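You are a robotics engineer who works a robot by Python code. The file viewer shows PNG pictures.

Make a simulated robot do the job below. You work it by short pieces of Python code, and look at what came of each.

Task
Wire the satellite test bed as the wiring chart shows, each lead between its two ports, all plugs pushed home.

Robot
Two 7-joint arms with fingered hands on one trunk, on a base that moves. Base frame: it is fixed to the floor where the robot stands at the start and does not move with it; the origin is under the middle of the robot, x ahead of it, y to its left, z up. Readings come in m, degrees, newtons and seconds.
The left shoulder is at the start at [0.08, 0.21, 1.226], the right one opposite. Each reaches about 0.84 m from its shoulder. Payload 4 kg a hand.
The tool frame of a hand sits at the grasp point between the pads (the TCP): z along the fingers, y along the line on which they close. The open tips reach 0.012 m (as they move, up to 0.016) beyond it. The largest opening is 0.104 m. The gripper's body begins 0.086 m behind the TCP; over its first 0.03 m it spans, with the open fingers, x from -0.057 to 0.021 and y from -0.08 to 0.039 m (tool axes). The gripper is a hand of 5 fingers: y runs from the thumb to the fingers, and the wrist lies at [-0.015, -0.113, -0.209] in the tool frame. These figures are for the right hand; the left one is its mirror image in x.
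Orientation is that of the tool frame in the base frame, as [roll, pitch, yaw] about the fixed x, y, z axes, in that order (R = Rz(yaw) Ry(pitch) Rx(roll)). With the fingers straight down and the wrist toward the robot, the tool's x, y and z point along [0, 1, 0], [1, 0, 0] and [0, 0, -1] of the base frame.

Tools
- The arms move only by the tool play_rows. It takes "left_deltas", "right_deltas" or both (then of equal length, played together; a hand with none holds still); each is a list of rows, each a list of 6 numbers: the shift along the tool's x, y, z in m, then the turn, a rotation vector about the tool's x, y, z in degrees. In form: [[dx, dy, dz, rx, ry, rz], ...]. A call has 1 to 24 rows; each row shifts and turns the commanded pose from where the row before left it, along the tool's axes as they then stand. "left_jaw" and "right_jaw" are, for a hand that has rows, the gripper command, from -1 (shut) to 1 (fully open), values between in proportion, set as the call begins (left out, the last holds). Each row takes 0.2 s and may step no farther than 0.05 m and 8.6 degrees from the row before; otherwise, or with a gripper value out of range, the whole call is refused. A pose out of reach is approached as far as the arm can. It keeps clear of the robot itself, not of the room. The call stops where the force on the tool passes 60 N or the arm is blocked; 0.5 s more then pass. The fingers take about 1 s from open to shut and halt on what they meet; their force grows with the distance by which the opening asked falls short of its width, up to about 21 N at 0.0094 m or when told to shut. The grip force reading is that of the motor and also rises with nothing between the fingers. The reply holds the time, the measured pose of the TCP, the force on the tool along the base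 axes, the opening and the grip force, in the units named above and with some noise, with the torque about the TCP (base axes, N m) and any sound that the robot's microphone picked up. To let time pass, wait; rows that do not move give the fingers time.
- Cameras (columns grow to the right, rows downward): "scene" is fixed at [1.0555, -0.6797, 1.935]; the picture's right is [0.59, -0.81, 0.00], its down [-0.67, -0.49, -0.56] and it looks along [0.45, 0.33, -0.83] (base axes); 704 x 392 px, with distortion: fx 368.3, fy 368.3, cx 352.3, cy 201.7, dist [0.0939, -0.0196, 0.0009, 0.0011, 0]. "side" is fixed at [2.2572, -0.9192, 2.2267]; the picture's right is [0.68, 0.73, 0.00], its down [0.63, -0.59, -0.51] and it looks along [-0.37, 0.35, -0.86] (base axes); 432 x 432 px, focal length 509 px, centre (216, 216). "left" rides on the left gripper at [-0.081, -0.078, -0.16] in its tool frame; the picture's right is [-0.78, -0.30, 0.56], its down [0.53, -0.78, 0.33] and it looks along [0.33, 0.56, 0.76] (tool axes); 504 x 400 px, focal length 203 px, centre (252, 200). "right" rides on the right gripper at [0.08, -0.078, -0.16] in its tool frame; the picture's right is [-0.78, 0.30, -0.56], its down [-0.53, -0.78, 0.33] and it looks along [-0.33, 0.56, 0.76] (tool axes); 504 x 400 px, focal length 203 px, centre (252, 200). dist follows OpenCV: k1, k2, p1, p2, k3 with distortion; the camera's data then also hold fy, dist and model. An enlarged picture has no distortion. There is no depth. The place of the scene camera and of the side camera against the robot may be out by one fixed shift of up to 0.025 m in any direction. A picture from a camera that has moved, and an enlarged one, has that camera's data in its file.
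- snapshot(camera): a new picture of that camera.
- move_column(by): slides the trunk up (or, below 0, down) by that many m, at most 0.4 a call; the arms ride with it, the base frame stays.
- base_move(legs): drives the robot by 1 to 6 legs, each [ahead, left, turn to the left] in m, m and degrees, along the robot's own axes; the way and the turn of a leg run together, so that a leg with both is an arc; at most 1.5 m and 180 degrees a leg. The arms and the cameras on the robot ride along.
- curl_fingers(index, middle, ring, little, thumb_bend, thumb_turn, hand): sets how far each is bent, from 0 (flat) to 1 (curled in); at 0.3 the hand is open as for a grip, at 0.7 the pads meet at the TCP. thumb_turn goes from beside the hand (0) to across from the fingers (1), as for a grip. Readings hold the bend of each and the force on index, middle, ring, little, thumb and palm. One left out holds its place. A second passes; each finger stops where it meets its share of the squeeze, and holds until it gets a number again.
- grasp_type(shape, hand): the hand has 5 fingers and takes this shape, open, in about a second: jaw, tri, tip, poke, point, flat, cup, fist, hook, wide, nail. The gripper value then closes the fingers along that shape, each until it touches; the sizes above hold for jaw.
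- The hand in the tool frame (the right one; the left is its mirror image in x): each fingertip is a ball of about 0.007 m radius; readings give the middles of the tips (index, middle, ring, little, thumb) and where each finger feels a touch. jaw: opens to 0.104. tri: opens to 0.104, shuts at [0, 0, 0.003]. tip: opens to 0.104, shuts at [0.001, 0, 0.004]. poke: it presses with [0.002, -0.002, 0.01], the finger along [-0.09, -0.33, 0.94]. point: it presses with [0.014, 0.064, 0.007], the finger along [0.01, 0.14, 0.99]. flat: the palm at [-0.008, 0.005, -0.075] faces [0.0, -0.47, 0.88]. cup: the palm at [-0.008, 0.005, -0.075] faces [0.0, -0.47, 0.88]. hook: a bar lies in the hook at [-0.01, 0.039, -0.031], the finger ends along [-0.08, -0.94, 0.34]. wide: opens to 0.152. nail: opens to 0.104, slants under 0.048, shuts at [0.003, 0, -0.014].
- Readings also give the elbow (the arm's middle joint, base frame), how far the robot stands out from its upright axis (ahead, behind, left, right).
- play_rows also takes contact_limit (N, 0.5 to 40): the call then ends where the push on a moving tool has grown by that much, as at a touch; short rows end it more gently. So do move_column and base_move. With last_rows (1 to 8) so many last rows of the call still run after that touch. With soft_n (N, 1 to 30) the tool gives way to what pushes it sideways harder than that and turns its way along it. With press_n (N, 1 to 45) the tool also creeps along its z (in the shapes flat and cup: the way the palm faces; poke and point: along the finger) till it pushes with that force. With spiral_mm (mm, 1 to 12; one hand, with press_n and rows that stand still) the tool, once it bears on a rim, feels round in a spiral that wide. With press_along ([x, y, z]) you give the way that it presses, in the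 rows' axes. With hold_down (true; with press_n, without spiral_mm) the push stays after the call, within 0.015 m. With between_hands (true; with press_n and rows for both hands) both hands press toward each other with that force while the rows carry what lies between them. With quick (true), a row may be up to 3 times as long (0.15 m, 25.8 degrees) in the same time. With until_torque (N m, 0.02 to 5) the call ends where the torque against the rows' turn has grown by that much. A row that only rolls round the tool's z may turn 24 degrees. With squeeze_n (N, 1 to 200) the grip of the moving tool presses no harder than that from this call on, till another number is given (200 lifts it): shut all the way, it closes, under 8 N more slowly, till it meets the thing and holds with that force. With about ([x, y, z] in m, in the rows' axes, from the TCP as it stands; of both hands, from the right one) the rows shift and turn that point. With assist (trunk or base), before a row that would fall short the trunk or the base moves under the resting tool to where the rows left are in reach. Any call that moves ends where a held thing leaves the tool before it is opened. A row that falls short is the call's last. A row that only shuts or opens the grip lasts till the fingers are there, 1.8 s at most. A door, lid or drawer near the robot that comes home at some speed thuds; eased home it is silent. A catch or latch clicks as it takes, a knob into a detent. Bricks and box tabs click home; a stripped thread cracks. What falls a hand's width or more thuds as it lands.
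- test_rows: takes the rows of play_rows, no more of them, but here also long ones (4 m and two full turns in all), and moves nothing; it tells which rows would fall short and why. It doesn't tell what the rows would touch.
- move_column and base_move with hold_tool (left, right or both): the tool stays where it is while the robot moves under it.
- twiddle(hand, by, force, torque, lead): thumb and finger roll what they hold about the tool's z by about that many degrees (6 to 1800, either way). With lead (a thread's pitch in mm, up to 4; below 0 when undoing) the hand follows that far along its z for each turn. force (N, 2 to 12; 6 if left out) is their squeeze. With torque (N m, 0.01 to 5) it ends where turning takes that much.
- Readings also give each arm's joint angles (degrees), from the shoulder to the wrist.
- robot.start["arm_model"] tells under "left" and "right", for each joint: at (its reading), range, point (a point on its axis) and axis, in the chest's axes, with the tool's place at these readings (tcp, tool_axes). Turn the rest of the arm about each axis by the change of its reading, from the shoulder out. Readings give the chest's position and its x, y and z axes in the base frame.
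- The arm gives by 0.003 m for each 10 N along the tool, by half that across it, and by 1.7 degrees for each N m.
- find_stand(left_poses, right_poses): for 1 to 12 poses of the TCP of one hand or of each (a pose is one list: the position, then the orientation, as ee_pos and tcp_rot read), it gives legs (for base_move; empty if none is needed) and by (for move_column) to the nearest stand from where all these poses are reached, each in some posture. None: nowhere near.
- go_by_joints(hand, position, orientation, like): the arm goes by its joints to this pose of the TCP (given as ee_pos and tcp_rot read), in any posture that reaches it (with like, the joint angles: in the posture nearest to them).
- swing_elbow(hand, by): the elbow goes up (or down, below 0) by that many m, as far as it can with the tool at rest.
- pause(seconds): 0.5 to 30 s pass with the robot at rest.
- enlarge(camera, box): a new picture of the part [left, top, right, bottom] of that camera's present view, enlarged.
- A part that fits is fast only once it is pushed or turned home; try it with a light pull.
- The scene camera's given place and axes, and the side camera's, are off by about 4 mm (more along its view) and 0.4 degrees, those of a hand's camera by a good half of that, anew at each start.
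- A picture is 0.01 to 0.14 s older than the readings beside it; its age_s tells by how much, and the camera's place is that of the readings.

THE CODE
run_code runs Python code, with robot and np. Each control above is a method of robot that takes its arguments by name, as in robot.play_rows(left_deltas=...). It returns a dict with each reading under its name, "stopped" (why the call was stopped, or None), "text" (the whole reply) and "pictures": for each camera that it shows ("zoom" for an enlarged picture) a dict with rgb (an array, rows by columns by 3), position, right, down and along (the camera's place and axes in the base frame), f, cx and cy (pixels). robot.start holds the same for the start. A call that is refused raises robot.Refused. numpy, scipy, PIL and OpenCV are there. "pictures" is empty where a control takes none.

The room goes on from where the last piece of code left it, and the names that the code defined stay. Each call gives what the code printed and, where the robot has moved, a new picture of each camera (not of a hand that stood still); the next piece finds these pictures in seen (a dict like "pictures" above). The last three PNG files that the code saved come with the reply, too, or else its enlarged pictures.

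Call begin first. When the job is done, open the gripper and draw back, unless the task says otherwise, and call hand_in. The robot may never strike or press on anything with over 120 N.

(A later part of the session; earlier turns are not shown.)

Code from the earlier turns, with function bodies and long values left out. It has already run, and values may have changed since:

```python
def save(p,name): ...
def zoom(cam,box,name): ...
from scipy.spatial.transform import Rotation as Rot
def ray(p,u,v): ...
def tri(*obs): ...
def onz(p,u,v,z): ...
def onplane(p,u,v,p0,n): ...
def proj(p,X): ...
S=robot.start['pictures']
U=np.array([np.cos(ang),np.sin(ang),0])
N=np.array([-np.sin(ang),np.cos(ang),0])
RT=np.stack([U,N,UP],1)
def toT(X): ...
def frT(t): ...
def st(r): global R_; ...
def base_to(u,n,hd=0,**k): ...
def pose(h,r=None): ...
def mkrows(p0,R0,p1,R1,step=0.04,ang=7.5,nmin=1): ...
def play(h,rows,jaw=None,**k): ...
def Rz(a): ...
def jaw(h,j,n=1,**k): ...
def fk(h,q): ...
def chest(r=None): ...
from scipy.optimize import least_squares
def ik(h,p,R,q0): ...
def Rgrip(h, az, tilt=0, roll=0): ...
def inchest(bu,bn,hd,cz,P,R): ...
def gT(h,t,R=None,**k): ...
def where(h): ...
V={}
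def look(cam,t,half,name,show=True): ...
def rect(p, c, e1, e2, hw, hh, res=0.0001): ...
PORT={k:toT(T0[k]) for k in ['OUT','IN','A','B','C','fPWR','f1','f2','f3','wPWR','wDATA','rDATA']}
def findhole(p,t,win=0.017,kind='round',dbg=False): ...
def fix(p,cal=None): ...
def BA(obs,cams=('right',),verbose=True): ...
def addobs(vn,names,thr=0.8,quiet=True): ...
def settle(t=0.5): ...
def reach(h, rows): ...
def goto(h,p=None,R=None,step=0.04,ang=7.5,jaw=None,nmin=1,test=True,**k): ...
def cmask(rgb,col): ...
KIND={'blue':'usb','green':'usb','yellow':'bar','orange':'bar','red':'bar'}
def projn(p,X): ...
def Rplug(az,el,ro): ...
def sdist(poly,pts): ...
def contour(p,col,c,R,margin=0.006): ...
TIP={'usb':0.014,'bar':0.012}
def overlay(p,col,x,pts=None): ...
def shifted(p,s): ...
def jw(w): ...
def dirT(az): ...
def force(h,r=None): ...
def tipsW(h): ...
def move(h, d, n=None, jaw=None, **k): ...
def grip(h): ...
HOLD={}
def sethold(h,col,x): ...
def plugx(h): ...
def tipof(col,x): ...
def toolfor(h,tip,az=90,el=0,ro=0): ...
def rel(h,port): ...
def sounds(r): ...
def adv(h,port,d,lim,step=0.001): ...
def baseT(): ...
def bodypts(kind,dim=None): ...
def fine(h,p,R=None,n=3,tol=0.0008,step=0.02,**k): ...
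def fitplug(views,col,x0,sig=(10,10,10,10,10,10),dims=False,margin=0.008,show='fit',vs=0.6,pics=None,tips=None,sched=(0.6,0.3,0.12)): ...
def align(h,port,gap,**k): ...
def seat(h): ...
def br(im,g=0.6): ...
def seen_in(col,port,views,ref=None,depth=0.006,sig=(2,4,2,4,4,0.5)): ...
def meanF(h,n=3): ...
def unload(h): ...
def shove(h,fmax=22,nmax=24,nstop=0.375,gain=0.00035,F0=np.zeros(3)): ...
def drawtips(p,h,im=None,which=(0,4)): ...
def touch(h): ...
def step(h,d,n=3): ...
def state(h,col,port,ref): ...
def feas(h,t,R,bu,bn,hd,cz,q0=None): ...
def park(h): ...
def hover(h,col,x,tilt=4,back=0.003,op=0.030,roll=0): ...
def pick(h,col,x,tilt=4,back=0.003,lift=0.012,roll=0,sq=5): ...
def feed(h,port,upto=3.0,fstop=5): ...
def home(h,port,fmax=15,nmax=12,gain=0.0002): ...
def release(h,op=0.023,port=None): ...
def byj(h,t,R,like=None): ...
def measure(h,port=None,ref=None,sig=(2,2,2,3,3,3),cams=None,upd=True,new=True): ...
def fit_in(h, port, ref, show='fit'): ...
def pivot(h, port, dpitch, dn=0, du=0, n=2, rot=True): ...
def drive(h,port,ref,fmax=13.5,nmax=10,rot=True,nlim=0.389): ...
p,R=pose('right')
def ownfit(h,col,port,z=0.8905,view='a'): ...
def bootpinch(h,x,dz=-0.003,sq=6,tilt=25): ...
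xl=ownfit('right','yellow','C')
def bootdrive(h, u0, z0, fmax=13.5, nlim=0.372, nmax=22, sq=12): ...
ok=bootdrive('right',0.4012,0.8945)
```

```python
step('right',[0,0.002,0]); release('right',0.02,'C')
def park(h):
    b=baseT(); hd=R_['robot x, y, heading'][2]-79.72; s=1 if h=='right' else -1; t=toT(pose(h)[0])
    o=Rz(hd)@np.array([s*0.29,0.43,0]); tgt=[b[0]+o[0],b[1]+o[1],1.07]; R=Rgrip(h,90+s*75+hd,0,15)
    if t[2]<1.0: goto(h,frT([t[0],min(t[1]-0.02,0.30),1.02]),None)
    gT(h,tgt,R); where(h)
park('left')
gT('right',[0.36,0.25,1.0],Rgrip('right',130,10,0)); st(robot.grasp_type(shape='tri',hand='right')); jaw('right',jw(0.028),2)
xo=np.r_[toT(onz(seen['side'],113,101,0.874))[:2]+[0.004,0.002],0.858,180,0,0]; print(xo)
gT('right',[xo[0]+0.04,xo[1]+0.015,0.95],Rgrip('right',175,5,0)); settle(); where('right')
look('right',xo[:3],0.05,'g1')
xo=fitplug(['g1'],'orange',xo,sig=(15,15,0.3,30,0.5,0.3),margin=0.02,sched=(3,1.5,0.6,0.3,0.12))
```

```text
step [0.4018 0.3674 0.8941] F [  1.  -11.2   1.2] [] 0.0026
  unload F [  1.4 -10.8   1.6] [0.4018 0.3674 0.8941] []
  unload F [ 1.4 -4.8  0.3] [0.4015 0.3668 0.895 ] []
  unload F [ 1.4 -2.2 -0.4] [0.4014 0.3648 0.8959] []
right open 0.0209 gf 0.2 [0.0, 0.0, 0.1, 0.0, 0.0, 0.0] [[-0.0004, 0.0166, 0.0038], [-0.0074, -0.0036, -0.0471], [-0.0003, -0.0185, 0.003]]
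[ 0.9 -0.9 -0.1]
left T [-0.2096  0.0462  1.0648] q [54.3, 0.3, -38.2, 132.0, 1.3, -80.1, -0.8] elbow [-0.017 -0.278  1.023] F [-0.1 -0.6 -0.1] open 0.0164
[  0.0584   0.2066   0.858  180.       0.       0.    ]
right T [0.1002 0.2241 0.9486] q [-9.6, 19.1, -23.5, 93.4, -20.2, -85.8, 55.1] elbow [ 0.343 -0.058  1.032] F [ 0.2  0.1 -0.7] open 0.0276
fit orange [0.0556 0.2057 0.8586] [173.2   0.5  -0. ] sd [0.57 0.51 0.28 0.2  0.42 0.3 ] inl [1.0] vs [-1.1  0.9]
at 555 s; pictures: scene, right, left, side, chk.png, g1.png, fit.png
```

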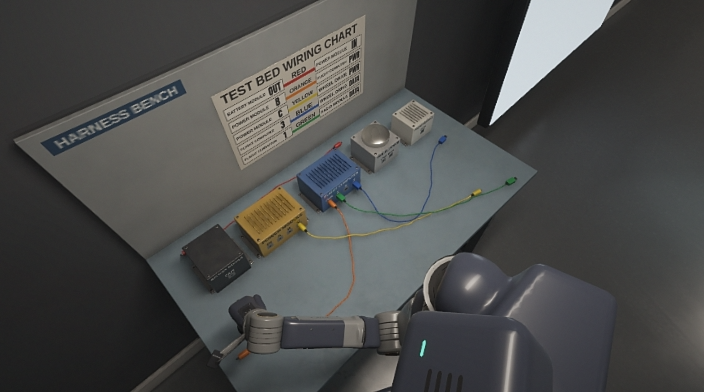

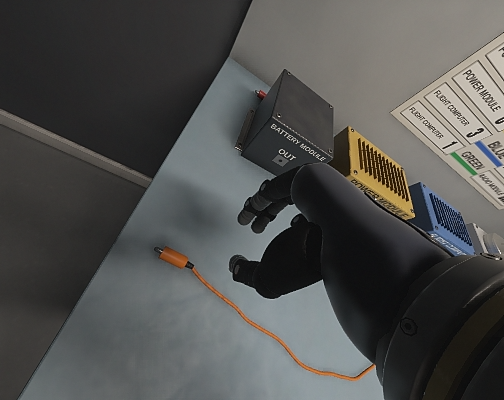

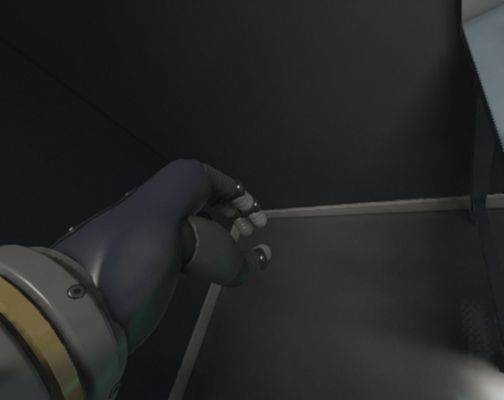

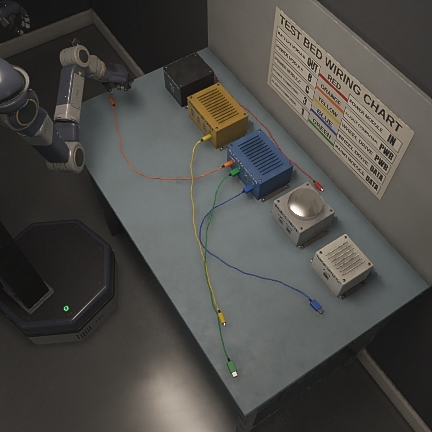

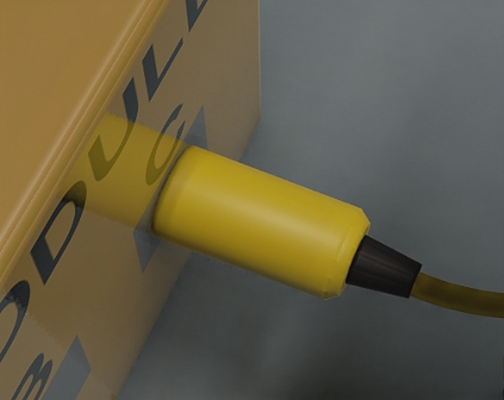

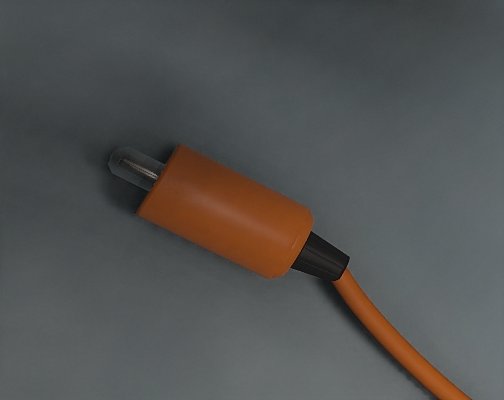

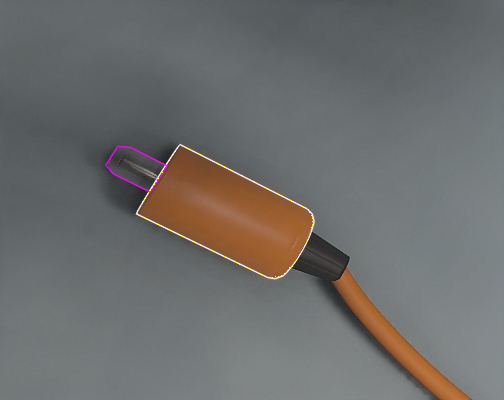

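```python
def pick(h,col,x,tilt=4,back=0.003,lift=0.012,roll=0,sq=5):
    Rg=Rgrip(h,x[3],tilt,roll); g=x[:3]-back*dirT(x[3]); g[2]=0.873
    fine(h,frT(g),Rg,contact_limit=4)
    if R_['stopped']: where(h); return False
    g[2]=0.854; r=goto(h,frT(g),Rg,step=0.001,contact_limit=3); where(h); print(r[h+'_finger forces'])
    t=toT(pose(h)[0])
    if t[2]>0.866: print('touched high'); return False
    e=g-t; 
    if np.hypot(*e[:2])>0.0012: move(h,[0.7*e[0],0.7*e[1],0],1); where(h)
    F,_=meanF(h)
    if F[2]>2.5: move(h,[0,0,0.0003*(F[2]-1)],1)
    jaw(h,-1,1,squeeze_n=sq); jaw(h,-1,2); seat(h)
    sethold(h,col,np.r_[x[:2],0.858,x[3],0,0])
    if lift: move(h,[0,0,lift],3); o=seat(h)
    return o is not None and None not in o
xo=hover('right','orange',xo,tilt=5,op=0.028)
ok=pick('right','orange',xo,tilt=5,back=0.0035,sq=5); print(ok)
if ok:
    gT('right',[0.08,0.22,0.94],Rgrip('right',160,5,0),step=0.015,ang=5)
    gT('right',[0.345,0.30,0.93],Rgrip('right',95,5,0),step=0.015,ang=5); where('right'); seat('right')
    jaw('right',-1,2,squeeze_n=8)
    align('right','B',0.035); where('right'); seat('right')
    gT('left',[0.03,0.22,1.0],Rgrip('left',0,0,25))
    gT('left',[0.15,0.31,0.955],Rgrip('left',-18,0,36)); settle(); where('left')
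    x=measure('right','B','A',sig=(1.5,1.5,1.5,4,4,0.5))
```

```text
right T [0.0579 0.2054 0.8867] q [-16.0, 19.3, -25.7, 80.7, -23.7, -78.6, 68.6] elbow [ 0.336 -0.06   1.031] F [-0.9  0.3  0.5] open 0.0276
fit orange [0.0558 0.2079 0.8581] [173.1   0.   -0. ] sd [0.63 0.57 0.28 0.34 0.5  0.3 ] inl [0.74] vs [-0.2  0.1]
STOP: stopped in row 14 (right hand): the force on the tool changed by as much as was asked; the commanded pose now lies on the row's line, as far along as the tool got
  off by 0.0086 0.4
right T [0.0601 0.2086 0.8625] q [-16.1, 18.9, -25.7, 76.4, -25.0, -74.9, 70.9] elbow [ 0.333 -0.062  1.031] F [ 0.8 -0.3  0.7] open 0.0276
[0.0, 1.1, 0.1, 0.1, 0.1, 0.0]
right T [0.0598 0.2083 0.8626] q [-16.2, 18.9, -25.7, 76.5, -25.1, -75.0, 71.1] elbow [ 0.333 -0.062  1.031] F [ 0.8 -0.6  2. ] open 0.0276
  contact angles [2.0, 33.0, 17.0] touch z [0.0039, 0.0062, 0.004] open 0.0105 ff [2.9, 2.4, 4.7] z 0.8621 F [ 0.1 -0.9  0.9]
in hand [ 3.1723 -0.8028  4.3767] [  -0.1   -4.8 -179.7]
  contact angles [-1.0, 6.0, 10.0] touch z [0.0036, 0.004, 0.0033] open 0.0104 ff [2.9, 1.9, 4.8] z 0.8736 F [0.3 0.9 0.2]
True
right T [0.3489 0.301  0.9306] q [0.8, 28.4, -3.4, 75.2, -37.2, -105.8, 96.9] elbow [ 0.34  -0.013  1.05 ] F [-0.1  0.3 -0.2] open 0.0102
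  contact angles [18.0, 1.0, 17.0] touch z [0.0057, 0.0042, 0.0039] open 0.0102 ff [2.5, 2.1, 4.6] z 0.9306 F [-0.1  0.3 -0.2]
aligned [  0.4 -33.8  -0.6] [90.4  0.2 -0.1]
right T [0.3663 0.3434 0.8919] q [3.1, 35.3, -1.3, 57.5, -36.8, -97.6, 103.6] elbow [0.332 0.018 1.065] F [ 0.1 -0.3 -0.6] open 0.0098
  contact angles [12.0, -13.0, 22.0] touch z [0.0052, 0.0033, 0.0048] open 0.0098 ff [4.0, 3.0, 7.0] z 0.8919 F [ 0.1 -0.3 -0.6]
left T [0.1515 0.3094 0.9512] q [2.5, 26.8, -54.5, 70.9, -18.6, -18.5, 41.8] elbow [-0.086 -0.15   1.048] F [0.3 0.3 0.4] open 0.0164
hole A seen by left 0.35 [ 1.6 -0.  -0.5]
hole B seen by left 0.91 [ 1.1  0.  -0.2]
fit orange [0.3641 0.3439 0.8874] [93.5  1.7 -0.3] sd [0.39 0.41 0.35 0.59 0.95 0.5 ] inl [0.59, 0.48] vs [ 1.5  2.3 -0.1 -0.3]
in hand [ 1.0821 -2.5228  6.4804] [  -3.4   -3.3 -179.6]
tip - port (mm) [ -2.3 -36.9  -0.4]
at 579 s; pictures: scene, right, left, side, f0.png, fit.png
```

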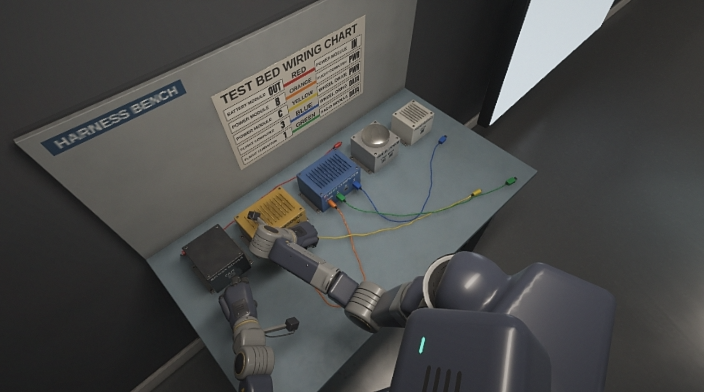

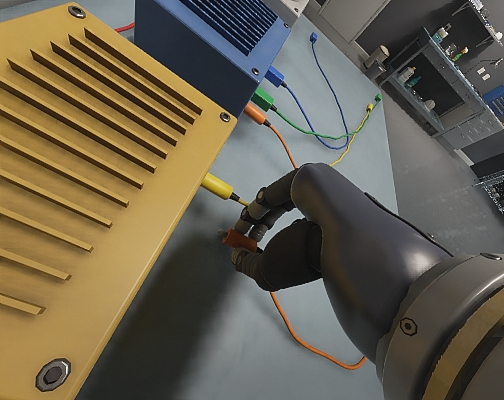

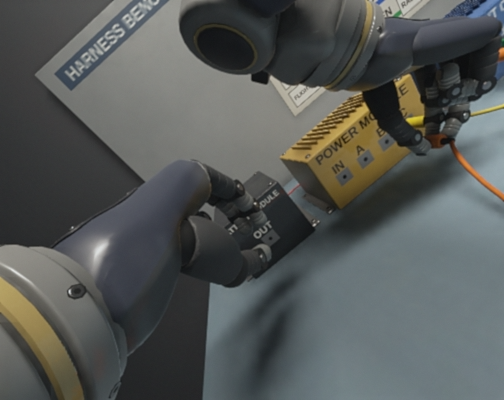

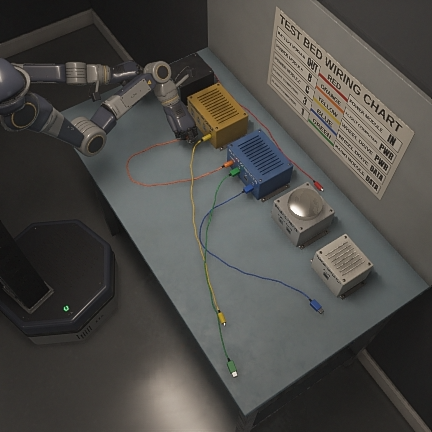

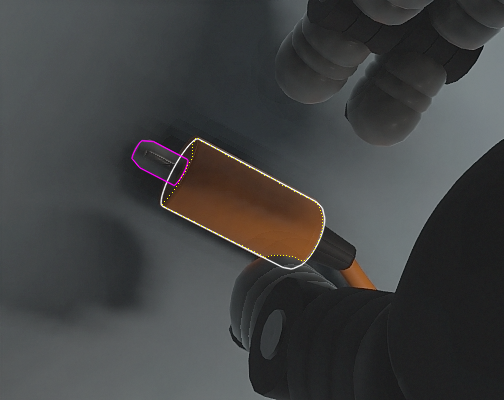

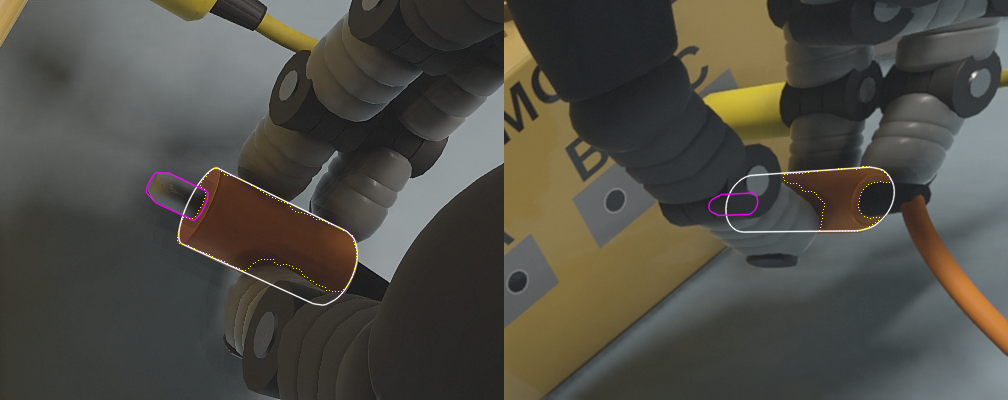

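```python
def shifted(p,s):
    q=dict(p); q['position']=p['position']+(s[0]*p['right']+s[1]*p['down']+(s[2]*p['_los'] if len(s)>2 else 0))*1e-3; return q
def fitplug(views,col,x0,sig=(10,10,10,10,10,10),margin=0.008,show='fit',vs=0.6,pics=None,sched=(0.6,0.3,0.12),vd=5.0):
    ps=[dict(p) for p in (pics or [fix(V[v]) for v in views])]; kind=KIND[col]; x0=np.array(x0,float); S=np.array([1e-3]*3+[1]*3)
    for p in ps: d=frT(x0[:3])-p['position']; p['_los']=d/np.linalg.norm(d)
    cs=[contour(p,col,frT(x0[:3]),Rplug(*x0[3:]),margin) for p in ps]
    nv=len(ps); nd=6+3*nv; y=np.zeros(nd); B=bodypts(kind)
    w=np.c_[(np.ones(2*nv)*vs).reshape(nv,2),np.full(nv,vd)].ravel()
    def res(y,s):
        x=x0+y[:6]*S; X=frT(x[:3])+B@Rplug(*x[3:]).T; r=[]
        for j,(p,(pts,sc)) in enumerate(zip(ps,cs)):
            d=(sdist(projn(shifted(p,y[6+3*j:9+3*j]),X),pts)+0.5)/sc*1000
            if s is None: r.append(d); continue
            ss=0.7+2*s; e=np.where(d<0,-s*np.sqrt((d/s)**2/(1+(d/s)**2)),ss*np.sqrt(np.log1p((d/ss)**2)))
            r.append(e/0.12*np.sqrt(30/len(d)))
        if s is None: return r
        return np.concatenate(r+[y[:6]/np.array(sig),y[6:]/w])
    def jac(y,s): return np.stack([(res(y+e*0.02,s)-res(y-e*0.02,s))/0.04 for e in np.eye(len(y))],1)
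    for s in sched: o=least_squares(res,y,jac=jac,args=(s,),x_scale=1,max_nfev=25); y=o.x
    x=x0+y[:6]*S; sd=np.sqrt(np.diag(np.linalg.inv(o.jac.T@o.jac)))
    print('fit',col,x[:3].round(4),x[3:].round(1),'sd',sd[:6].round(2),'inl',[round(float((abs(d)<0.3).mean()),2) for d in res(y,None)],'vs',y[6:].round(1))
    if show: save(np.hstack([overlay(shifted(p,y[6+3*j:9+3*j]),col,x,c[0]) for j,(p,c) in enumerate(zip(ps,cs))]),show+'.png')
    return x
HOLD['right']=('orange',np.array([3.2,-1,5])*1e-3,Rot.from_euler('ZYX',[-2,-4,-179.7],degrees=True).as_matrix())
x=measure('right','B','A',sig=(1.5,1.5,1.5,4,4,0.5),new=False)
look('right',PORT['C']+[0,-0.018,0],0.04,'nb',show=False)
xn=fitplug(['nb'],'yellow',np.r_[PORT['C']+[0,-0.0153,0.002],90,0,0],sig=(4,4,0.3,1,0.5,0.5),vs=0.1,show='f0')
xw=fitplug(['m_right'],'orange',np.r_[x[:2],pose('right')[0][2]-0.0045,x[3:]],sig=(4,4,0.3,4,3,0.5),vs=0.1,show=None)
```

```text
hole A seen by left 0.35 [ 1.6 -0.  -0.5]
hole B seen by left 0.91 [ 1.1  0.  -0.2]
fit orange [0.3652 0.3456 0.8864] [93.2  1.  -0.3] sd [0.48 0.52 0.45 0.76 1.33 0.5 ] inl [0.56, 0.44] vs [-0.1  0.8  2.7 -0.  -0.1 10.1]
in hand [ 2.7229 -1.4481  7.6391] [  -3.1   -4.  -179.6]
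tip - port (mm) [ -1.1 -35.1  -1.6]
fit yellow [0.4028 0.3975 0.8909] [90.  0.  0.] sd [0.25 0.14 0.3  0.99 0.5  0.5 ] inl [0.08] vs [-0.   0.  96.6]
fit orange [0.3647 0.3469 0.8893] [92.8 -0.1 -0.3] sd [0.18 0.18 0.3  1.1  2.3  0.5 ] inl [0.55] vs [ 0.  -0.  -0.3]
at 579 s; pictures: fit.png, f0.png
```

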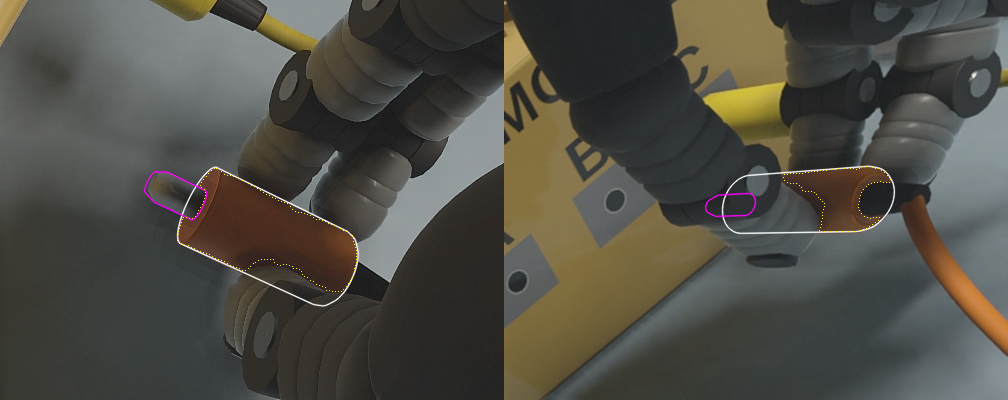

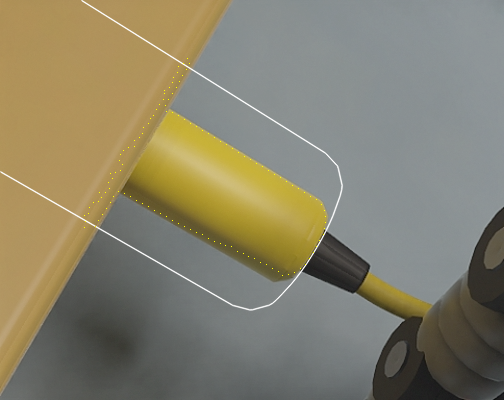

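```python
align('right','B',0.024)
x=measure('right','B','A',sig=(1.5,1.5,1.5,3,3,0.5))
align('right','B',0.009)
ok=feed('right','B',6,fstop=5.5); print(ok); seat('right')
y=fit_in('right','B',['A','IN'],show='f1')
```

```text
aligned [  1.8 -24.4   0.3] [89.8  0.2 -0.3]
hole A seen by left 0.78 [ 1.3 -0.  -0.4]
hole B seen by left 0.36 [ 1.6 -0.  -0.4]
fit orange [0.3653 0.3565 0.8905] [90.5 -0.4 -0.4] sd [0.49 0.54 0.44 0.6  0.96 0.5 ] inl [0.56, 0.43] vs [-1.1  0.9  2.1  0.1 -0.1 12.6]
in hand [ 3.0629 -2.7879  5.822 ] [  -3.7   -4.6 -179.6]
tip - port (mm) [  0.2 -24.1   1.8]
aligned [-1.3 -8.9  1.6] [90.  -0.2 -0.7]
 feed [ 0.1 -8.8 -0.6] F [-0.5  0.8 -0.2] []
 feed [-1.1 -4.9 -0.7] F [-0.5  0.  -0.4] []
 feed [-0.6 -1.4  0.8] F [ 0.5 -0.4 -0.8] []
 feed [-1.1  1.  -0.2] F [-0.4 -2.   0.8] []
 feed [-0.2  2.9 -1.3] F [ 0.1 -3.8  1.6] []
 feed [-1.5  4.7 -0.4] F [ 0.3 -6.2  0.6] []
False
  contact angles [-1.0, 9.0, 20.0] touch z [0.0042, 0.0044, 0.0046] open 0.0089 ff [4.1, 4.1, 8.0] z 0.8939 F [ 0.3 -6.2  0.6]
in hole: depth -1.4 yaw -3.7 pitch 1.8 [0.6 0.3] ref 0.81
at 589 s; pictures: scene, right, side, fit.png, f1.png
```

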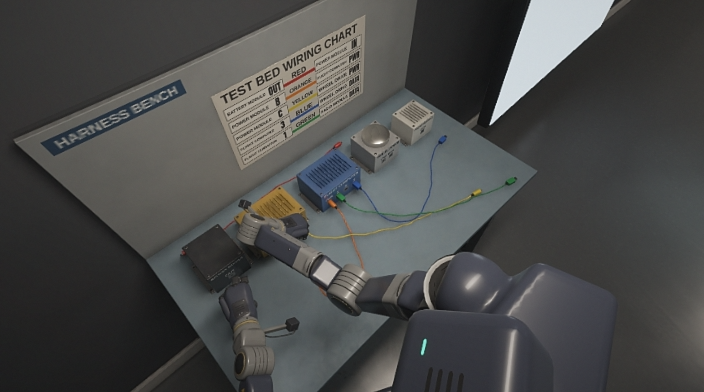

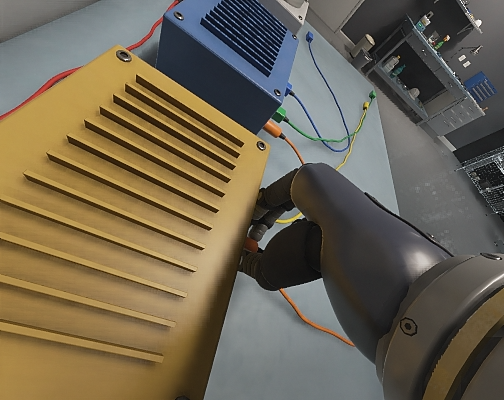

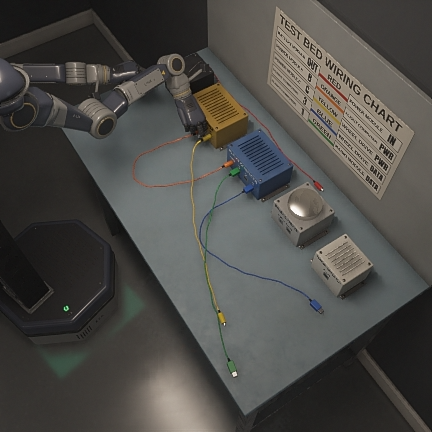

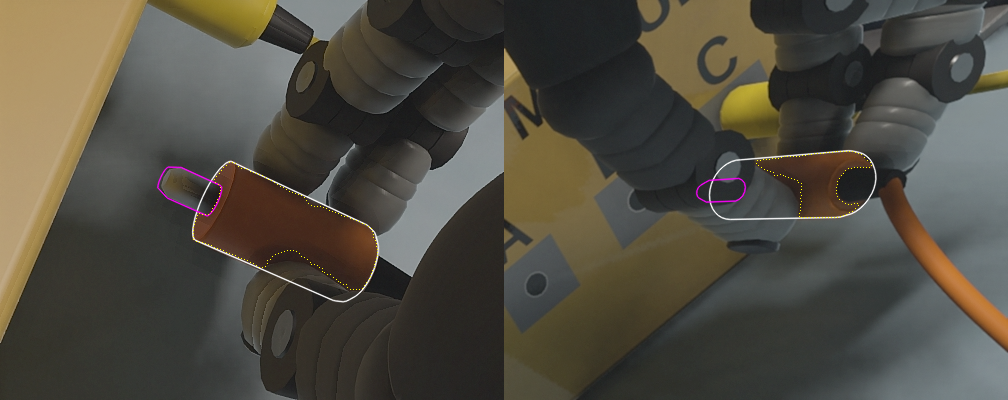

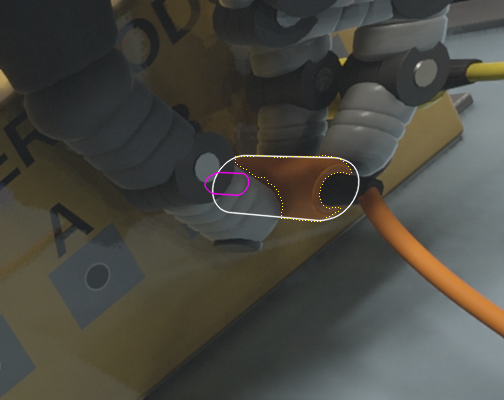

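```python
x=measure('right','B',['A'],upd=False,sig=(2,4,2,4,4,0.5))
print(R_['right_fingertips'],R_['right_touch'])
save(br(np.hstack([V['m_right']['rgb'],V['m_left']['rgb']]),0.7),'t.png')
```

```text
hole A seen by left 0.81 [ 1.2 -0.   1.4]
hole B seen by left 0.35 [ 1.8  0.  -1.2]
fit orange [0.3644 0.3836 0.8874] [90.5  4.2 -0.6] sd [0.6  0.66 0.54 2.15 1.83 0.5 ] inl [0.42, 0.46] vs [-0.6  1.5  2.6  0.  -0.1 18. ]
tip - port (mm) [-0.7  2.9  0.7]
[[0.0091, 0.01, 0.0043], [-0.0083, 0.0109, 0.0036], [-0.0251, -0.0042, -0.0647], [-0.037, -0.0044, -0.0711], [-0.0021, -0.0138, 0.0031]] [[0.0092, 0.0047, 0.0042], [-0.0085, 0.0058, 0.0044], None, None, [-0.0011, -0.0096, 0.0046]]
at 589 s; pictures: fit.png, t.png
```

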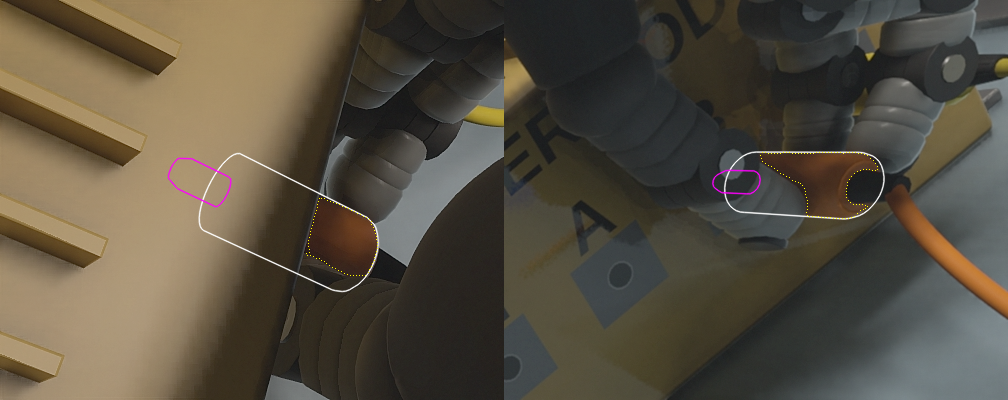

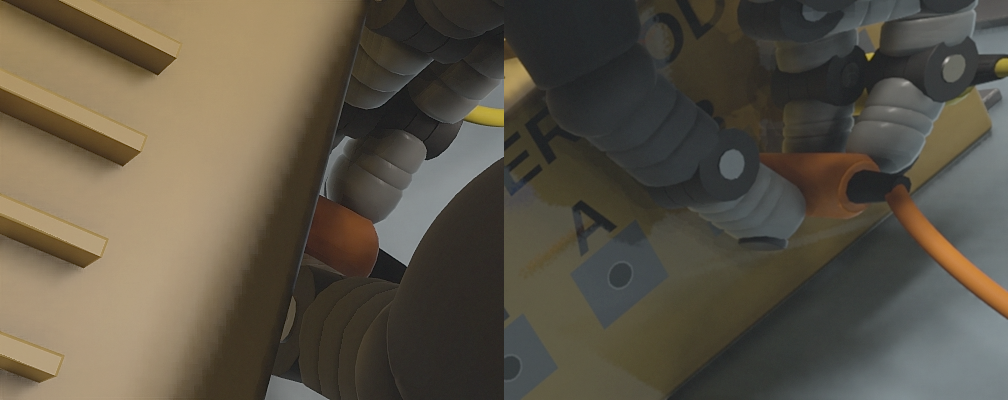

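```python
def tridrive(h,u0,z0,fmax=12.5,nlim=0.388,nmax=10,sq=200):
    t=toT(pose(h)[0]); step(h,[0.6*(u0-t[0]),0,z0-t[2]],1); jaw(h,-1,2,squeeze_n=sq); F=force(h)
    for k in range(nmax):
        t=toT(pose(h)[0]); dn=0.002 if F[1]>-fmax+2.5 else 0.001
        F,s=step(h,[np.clip(0.4*(u0-t[0]),-.001,.001),dn,np.clip(0.5*(z0-t[2]),-.0012,.0012)],2); ff=R_[h+'_finger forces']; print('     ',ff[0],ff[1],ff[4])
        if s: return True
        if R_['stopped'] or toT(pose(h)[0])[1]>nlim or F[1]<-fmax or ff[0]>ff[1]+7 or ff[4]<8: return False
    return False
t=toT(pose('right')[0]); print(t)
ok=tridrive('right',t[0]+0.0005,t[2]+0.002); print(ok); seat('right')
x=measure('right','B',['A'],upd=False,sig=(2,4,2,4,4,0.5))
```

```text
[0.3659 0.3817 0.8939]
 step [0.3676 0.3821 0.8941] F [-0.3 -5.5  0.6] [] 0.0096
 step [0.3666 0.3824 0.8938] F [-0.  -7.2  0.2] [] 0.0082
      9.8 9.2 18.9
 step [0.3667 0.3834 0.8946] F [-1.9 -9.6 -0.8] [] 0.0081
      9.0 9.8 18.9
 step [0.3674 0.3855 0.897 ] F [  0.5 -11.6  -0.6] [] 0.0084
      9.2 9.7 18.2
 step [0.3671 0.3857 0.8959] F [ 1.5 -9.   0.7] [] 0.0071
      11.0 8.7 18.5
 step [0.3665 0.3888 0.897 ] F [-0.6 -7.9  1.7] ['heard: snap'] 0.0068
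      9.8 7.9 17.9
True
  contact angles [32.0, 37.0, 34.0] touch z [0.0064, 0.0044, 0.0043] open 0.0068 ff [9.8, 7.9, 17.9] z 0.897 F [-0.6 -7.9  1.7]
hole A seen by left 0.9 [ 1.3 -0.   1.5]
hole B seen by left 0.35 [-6.5 -0.  -6.5]
fit orange [0.3611 0.3874 0.8913] [91.4  3.9 -0.7] sd [0.86 1.27 0.73 1.08 1.32 0.5 ] inl [0.06, 0.45] vs [-1.9  2.6 56.7  0.  -0.3 13.4]
tip - port (mm) [-4.4  6.6  4.5]
at 594 s; pictures: scene, right, side, fit.png
```

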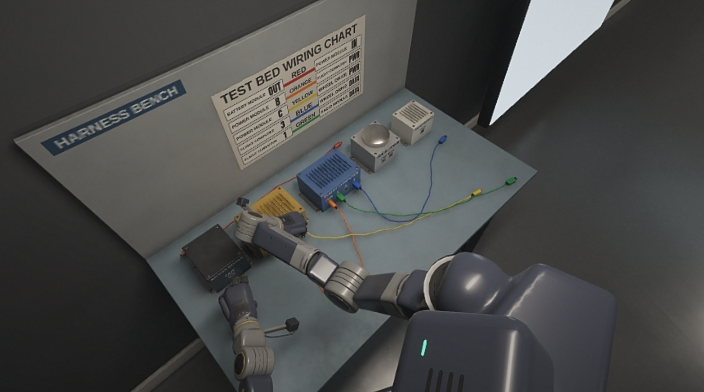

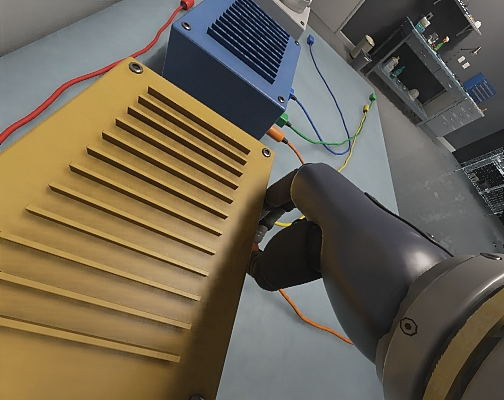

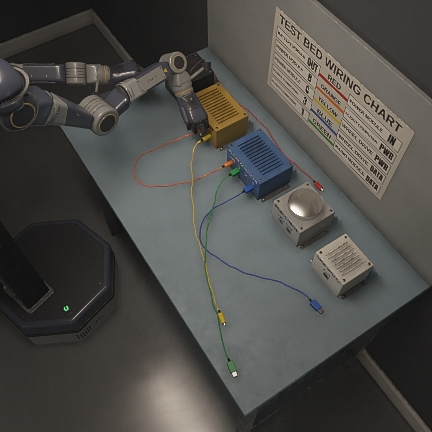

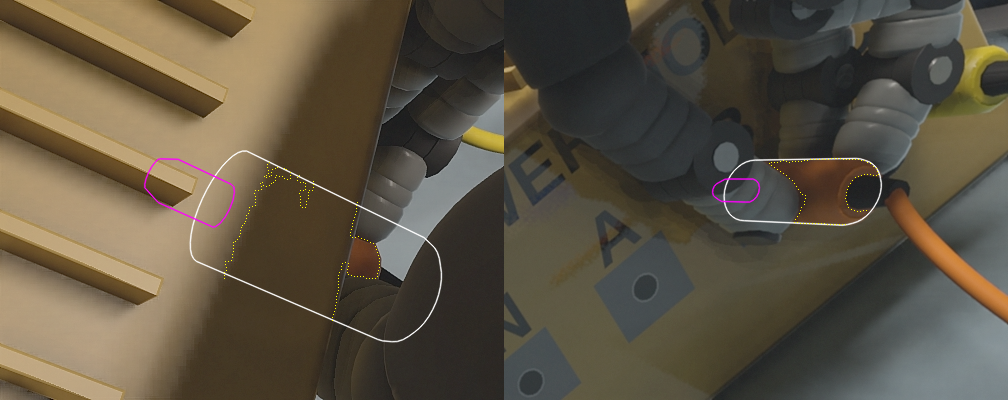

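```python
jaw('right',-1,1,squeeze_n=10)
release('right',0.02,'B')
look('right',PORT['B']+[0.02,-0.02,0],0.06,'a');
```

```text
unload F [-0.3 -7.5  2. ] [0.3657 0.3881 0.8975] []
  unload F [-0.2 -4.7  1.9] [0.3656 0.388  0.8978] []
  unload F [ 0.6 -2.3  0.7] [0.3661 0.3891 0.8982] []
right open 0.0219 gf 0.0 [0.8, 0.2, 0.0, 0.0, 0.1, 0.0] [[0.0093, 0.0183, 0.0042], [-0.0084, 0.0173, 0.0041], [-0.0001, -0.018, 0.0031]]
[-0.1 -0.9  0.7]
at 602 s; pictures: scene, right, side, chk.png, a.png
```

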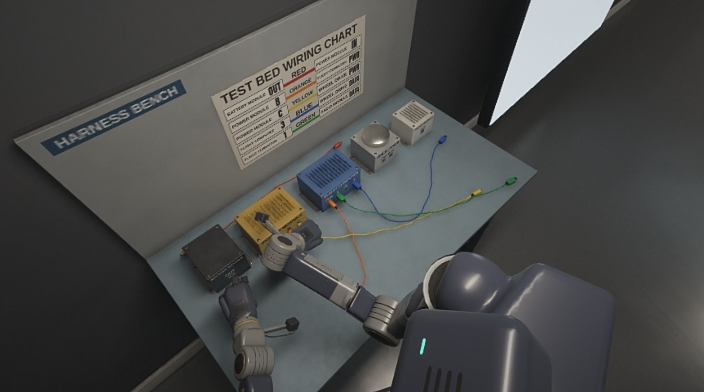

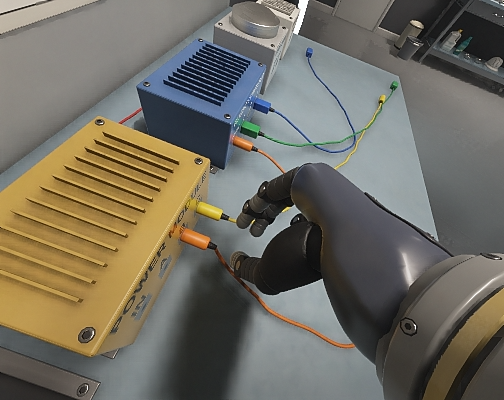

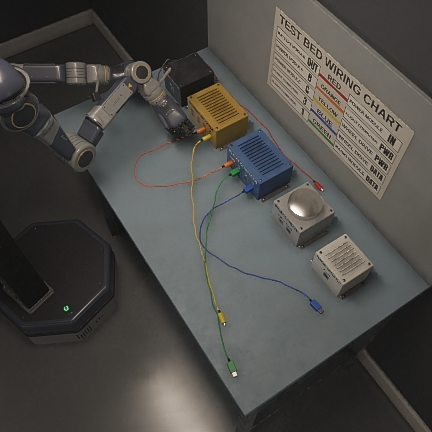

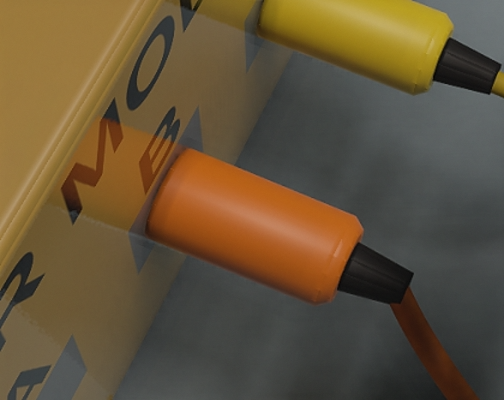

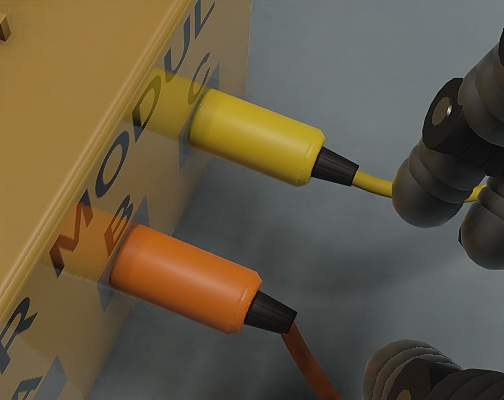

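```python
park('left')
gT('right',[0.25,0.33,1.06],Rgrip('right',130,5,0))
gT('right',[0.10,0.46,1.05],Rgrip('right',170,0,0)); settle(); where('right')
look('right',[0.09,0.56,0.86],0.09,'a');
```

```text
left T [-0.2118  0.0502  1.0707] q [56.7, 3.5, -41.9, 131.3, 1.5, -82.0, 1.4] elbow [-0.036 -0.273  1.02 ] F [0.2 0.7 0.5] open 0.0164
right T [0.0999 0.4619 1.0521] q [-8.0, 65.4, -13.1, 37.9, -13.3, -75.1, 44.4] elbow [0.263 0.105 1.18 ] F [ 0.1 -0.2 -1.3] open 0.0211
at 611 s; pictures: scene, right, left, side, a.png
```

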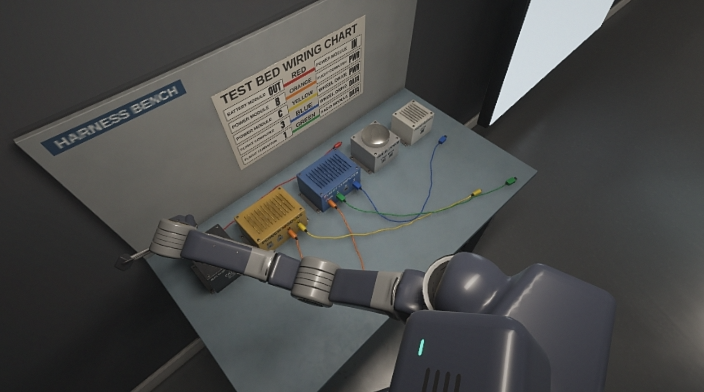

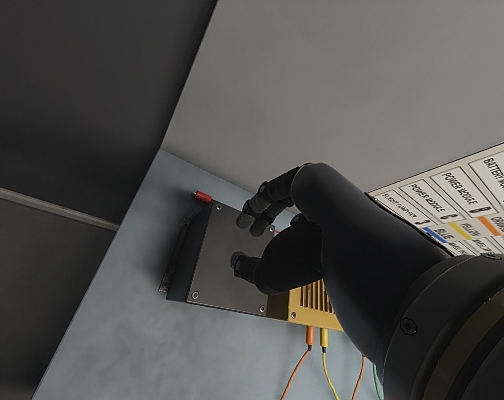

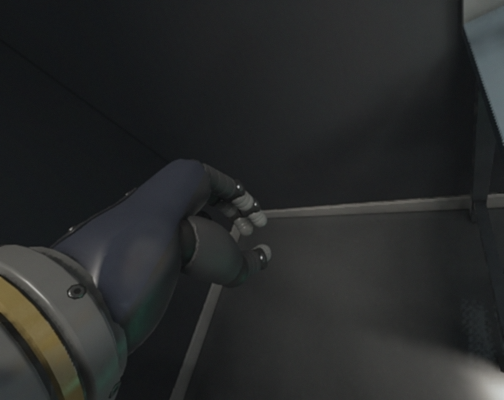

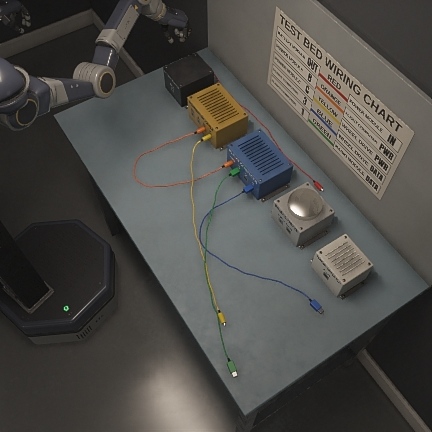

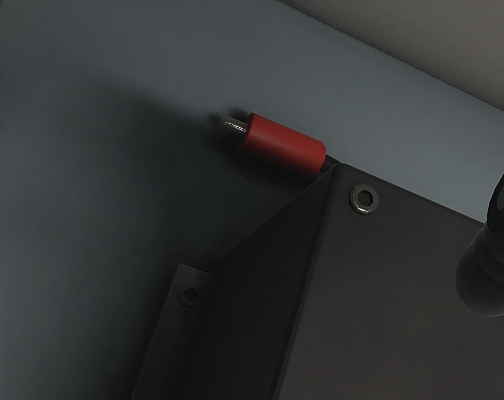

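```python
p=fix(V['a']); c=toT(onz(p,284,145,0.858)); print(c)
xr1=fitplug(['a'],'red',np.r_[c,180,0,0],sig=(15,15,0.3,30,0.5,0.3),margin=0.02,sched=(3,1.5,0.6,0.3,0.12),vd=1)
print('panel foot',toT(onz(p,280,0,0.851)),toT(onz(p,503,112,0.851)))
print('battery back-left top corner',toT(onz(p,340,163,0.945)),'bottom',toT(onz(p,215,270,0.851)))
s=dict(seen['right']); s['cam']='right'; s=fix(s); print('panel left end',toT(onz(s,160,148,0.851)))
# panel's top corner from the scene camera
print(toT(onplane(S['scene'],15,138,frT([0,0.645,0]),N)))
for bu,bn,hd in [(0.2,-0.275,18),(0.0,-0.30,10),(0.0,-0.30,25),(0.3,-0.18,25),(0.3,-0.15,35),(-0.33,0.15,-60),(-0.33,0.1,-45)]:
    print(bu,bn,hd,feas('right',[0.095,0.595,0.862],Rgrip('right',180,3,0),bu,bn,hd,1.25,[-8,65,-13,38,-13,-75,44]))
for bu,bn,hd in [(0.86,-0.2,0),(0.86,-0.17,-15),(0.8,-0.15,-20),(0.7,-0.15,-20),(0.7,-0.15,0)]:
    print(bu,bn,hd,feas('left',[0.74,0.596,0.862],Rgrip('left',0,3,0),bu,bn,hd,1.25,[8,65,13,38,13,-75,-20]))
```

```text
[0.0974 0.5898 0.858 ]
fit red [0.0978 0.589  0.858 ] [180.8   0.   -0. ] sd [0.62 0.7  0.3  0.51 0.5  0.3 ] inl [0.45] vs [-0.   0.   0.2]
panel foot [0.08   0.6527 0.851 ] [0.187  0.6515 0.851 ]
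battery back-left top corner [0.0926 0.5457 0.945 ] bottom [0.0893 0.5375 0.851 ]
panel left end [-0.0089  0.6525  0.851 ]
[-0.0058  0.645   1.4001]
0.2 -0.275 18 (array([ -3.,  70., -22.,   4.,  -0., -28.,  39.]), np.float64(7.56))
0.0 -0.3 10 (array([  4.,  70., -17.,   4.,  10., -25.,  14.]), np.float64(7.92))
0.0 -0.3 25 (array([ 22.,  70.,  -9.,   4.,   8., -30.,   6.]), np.float64(4.03))
0.3 -0.18 25 (array([ -8.,  70., -20.,   4.,  -8., -40.,  51.]), np.float64(2.54))
0.3 -0.15 35 (array([  4.,  58., -11.,  28., -14., -56.,  46.]), np.float64(0.0))
-0.33 0.15 -60 (array([-29.,  60.,  -2.,  24.,  27., -54., -38.]), np.float64(0.0))
-0.33 0.1 -45 (array([-16.,  55.,  -6.,  32.,  26., -56., -32.]), np.float64(0.0))
0.86 -0.2 0 (array([ -7.,  70.,  21.,   4., -23., -32.,   8.]), np.float64(2.86))
0.86 -0.17 -15 (array([  8.,  52.,   9.,  38.,  -6., -53.,   2.]), np.float64(0.0))
0.8 -0.15 -20 (array([  5.,  45.,  11.,  50., -10., -58.,   8.]), np.float64(0.0))
0.7 -0.15 -20 (array([ -3.,  51.,   5.,  39., -16., -55.,  24.]), np.float64(0.0))
0.7 -0.15 0 (array([-22.,  70.,  11.,   4., -29., -36.,  33.]), np.float64(2.12))
at 611 s; pictures: fit.png
```

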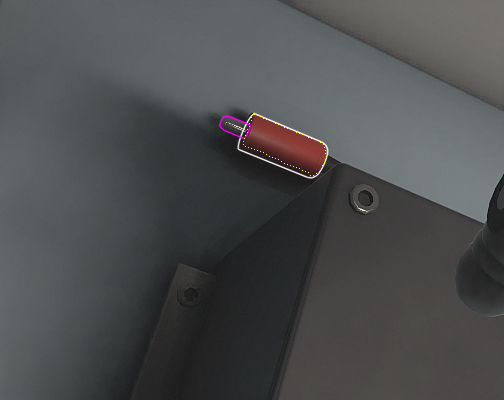

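```python
gT('right',[0.25,0.30,1.07],Rgrip('right',165,0,10)); park('right')
st(robot.move_column(by=0.04))
base_to(0.25,-0.42,0); base_to(1.12,-0.42,-25); base_to(1.14,-0.305,-25); st(robot.move_column(by=-0.04)); where('left'); where('right'); print(R_['chest position'])
xy=np.r_[toT(onz(seen['side'],222,319,0.874))[:2]+[0.004,0.002],0.858,-15,0,0]; print(xy)
gT('left',[xy[0]-0.04,xy[1]+0.025,0.95],Rgrip('left',-15,5,0)); settle(); where('left')
look('left',xy[:3],0.06,'g1')
xy=fitplug(['g1'],'yellow',xy,sig=(15,15,0.3,30,0.5,0.3),margin=0.02,sched=(3,1.5,0.6,0.3,0.12),vd=1)
```

```text
right T [0.3462 0.2215 1.0696] q [24.1, 1.8, -7.5, 132.1, 1.6, -82.2, -1.1] elbow [ 0.373 -0.146  1.02 ] F [-0.6 -0.7  0.3] open 0.0211
base [ 0.2494 -0.4145] 0.37999999999999545 None
base [ 1.1206 -0.4333] -26.82 None
base [ 1.1431 -0.3066] -24.32 None
left T [1.0547 0.2073 1.0708] q [61.8, 4.3, -47.5, 131.3, 1.6, -82.3, 2.4] elbow [ 0.963 -0.148  1.02 ] F [ 0.4  0.8 -0.6] open 0.0164
right T [ 1.581  -0.0398  1.0694] q [22.4, 2.1, -6.0, 132.2, 1.4, -82.6, -0.9] elbow [ 1.357 -0.329  1.022] F [-0.1  0.4 -0.5] open 0.0211
[2.0468, -1.0092, 1.3222]
[  0.9456   0.093    0.858  -15.       0.       0.    ]
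left T [0.9047 0.1195 0.9489] q [82.4, -7.6, -16.2, 119.1, 30.8, -92.7, -48.5] elbow [ 1.028 -0.182  1.024] F [ 0.5 -0.8  0.9] open 0.0164
fit yellow [0.9464 0.0936 0.8581] [-12.    0.4   0. ] sd [0.6  0.55 0.29 0.38 0.46 0.3 ] inl [0.66] vs [0.2 0.1 1. ]
at 630 s; pictures: scene, right, left, side, g1.png, fit.png
```

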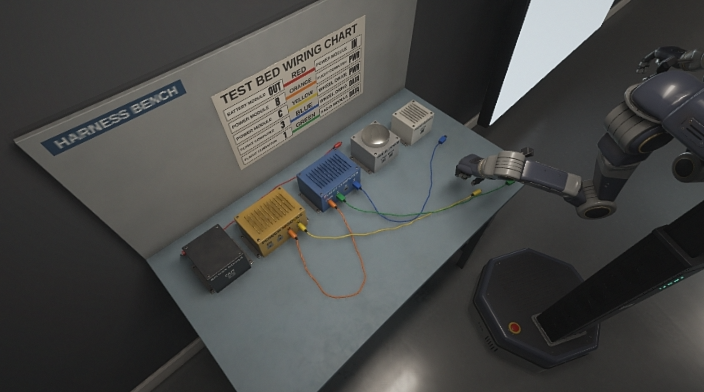

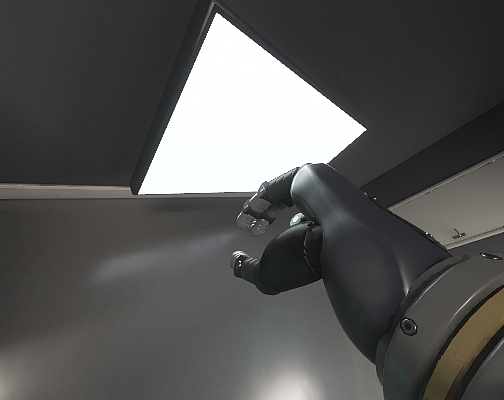

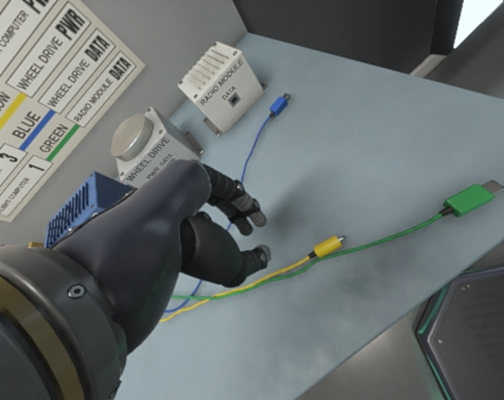

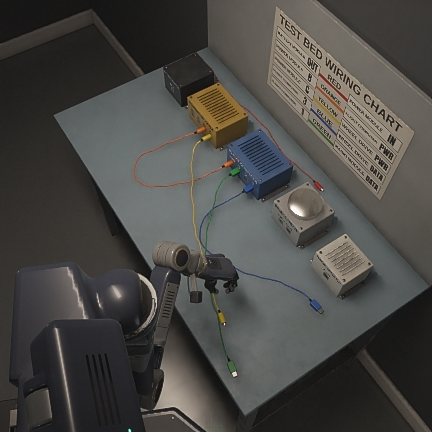

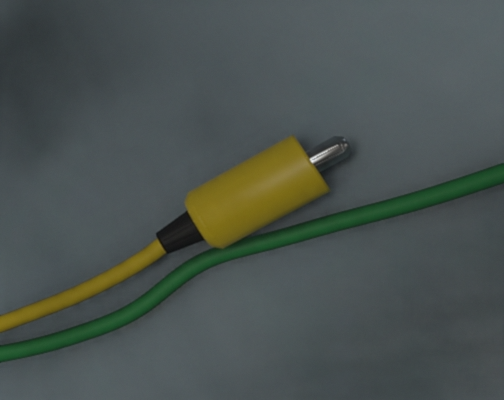

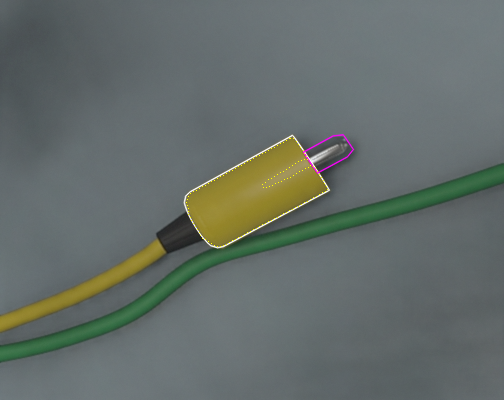

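```python
Rg=Rgrip('left',xy[3],2,0); g=xy[:3]-0.001*dirT(xy[3]); g[2]=0.885
gT('left',g+[0,0,0.02],Rg,jaw=jw(0.026)); fine('left',frT(g),Rg)
g[2]=0.8665; fine('left',frT(g),Rg,contact_limit=2.5); where('left')
jaw('left',-1,1,squeeze_n=3); jaw('left',-1,1); seat('left')
look('left',xy[:3],0.05,'a')
move('left',[0.0,0.035,0.001],8); seat('left')
jaw('left',jw(0.028),1); move('left',[-0.02,0.005,0.05],3)
xy[1]+=0.035
look('left',xy[:3],0.06,'g1',show=False)
xy=fitplug(['g1'],'yellow',xy,sig=(15,15,0.3,30,0.5,0.3),margin=0.02,sched=(3,1.5,0.6,0.3,0.12),vd=1)
look('left',[0.8,0.14,0.853],0.08,'b');
```

```text
left T [0.946 0.094 0.867] q [80.5, -26.5, -15.6, 114.7, 25.2, -69.8, -59.8] elbow [ 1.103 -0.236  1.06 ] F [-0.4 -0.2  0. ] open 0.0258
  contact angles [34.0, 30.0, 36.0] touch z [0.0071, 0.0077, 0.0063] open 0.0082 ff [1.1, 1.7, 2.9] z 0.8668 F [-0.3 -0.6  1.4]
  contact angles [None, None, 47.0] touch z [None, None, 0.0063] open 0.0082 ff [0.3, 0.2, 3.8] z 0.8706 F [ 0.4 -1.1  3.5]
fit yellow [0.9458 0.1191 0.8581] [-7.4  0.4  0. ] sd [0.64 0.61 0.3  0.35 0.5  0.3 ] inl [0.41] vs [-0.  -0.  -0.1]
at 640 s; pictures: scene, left, side, a.png, fit.png, b.png
```

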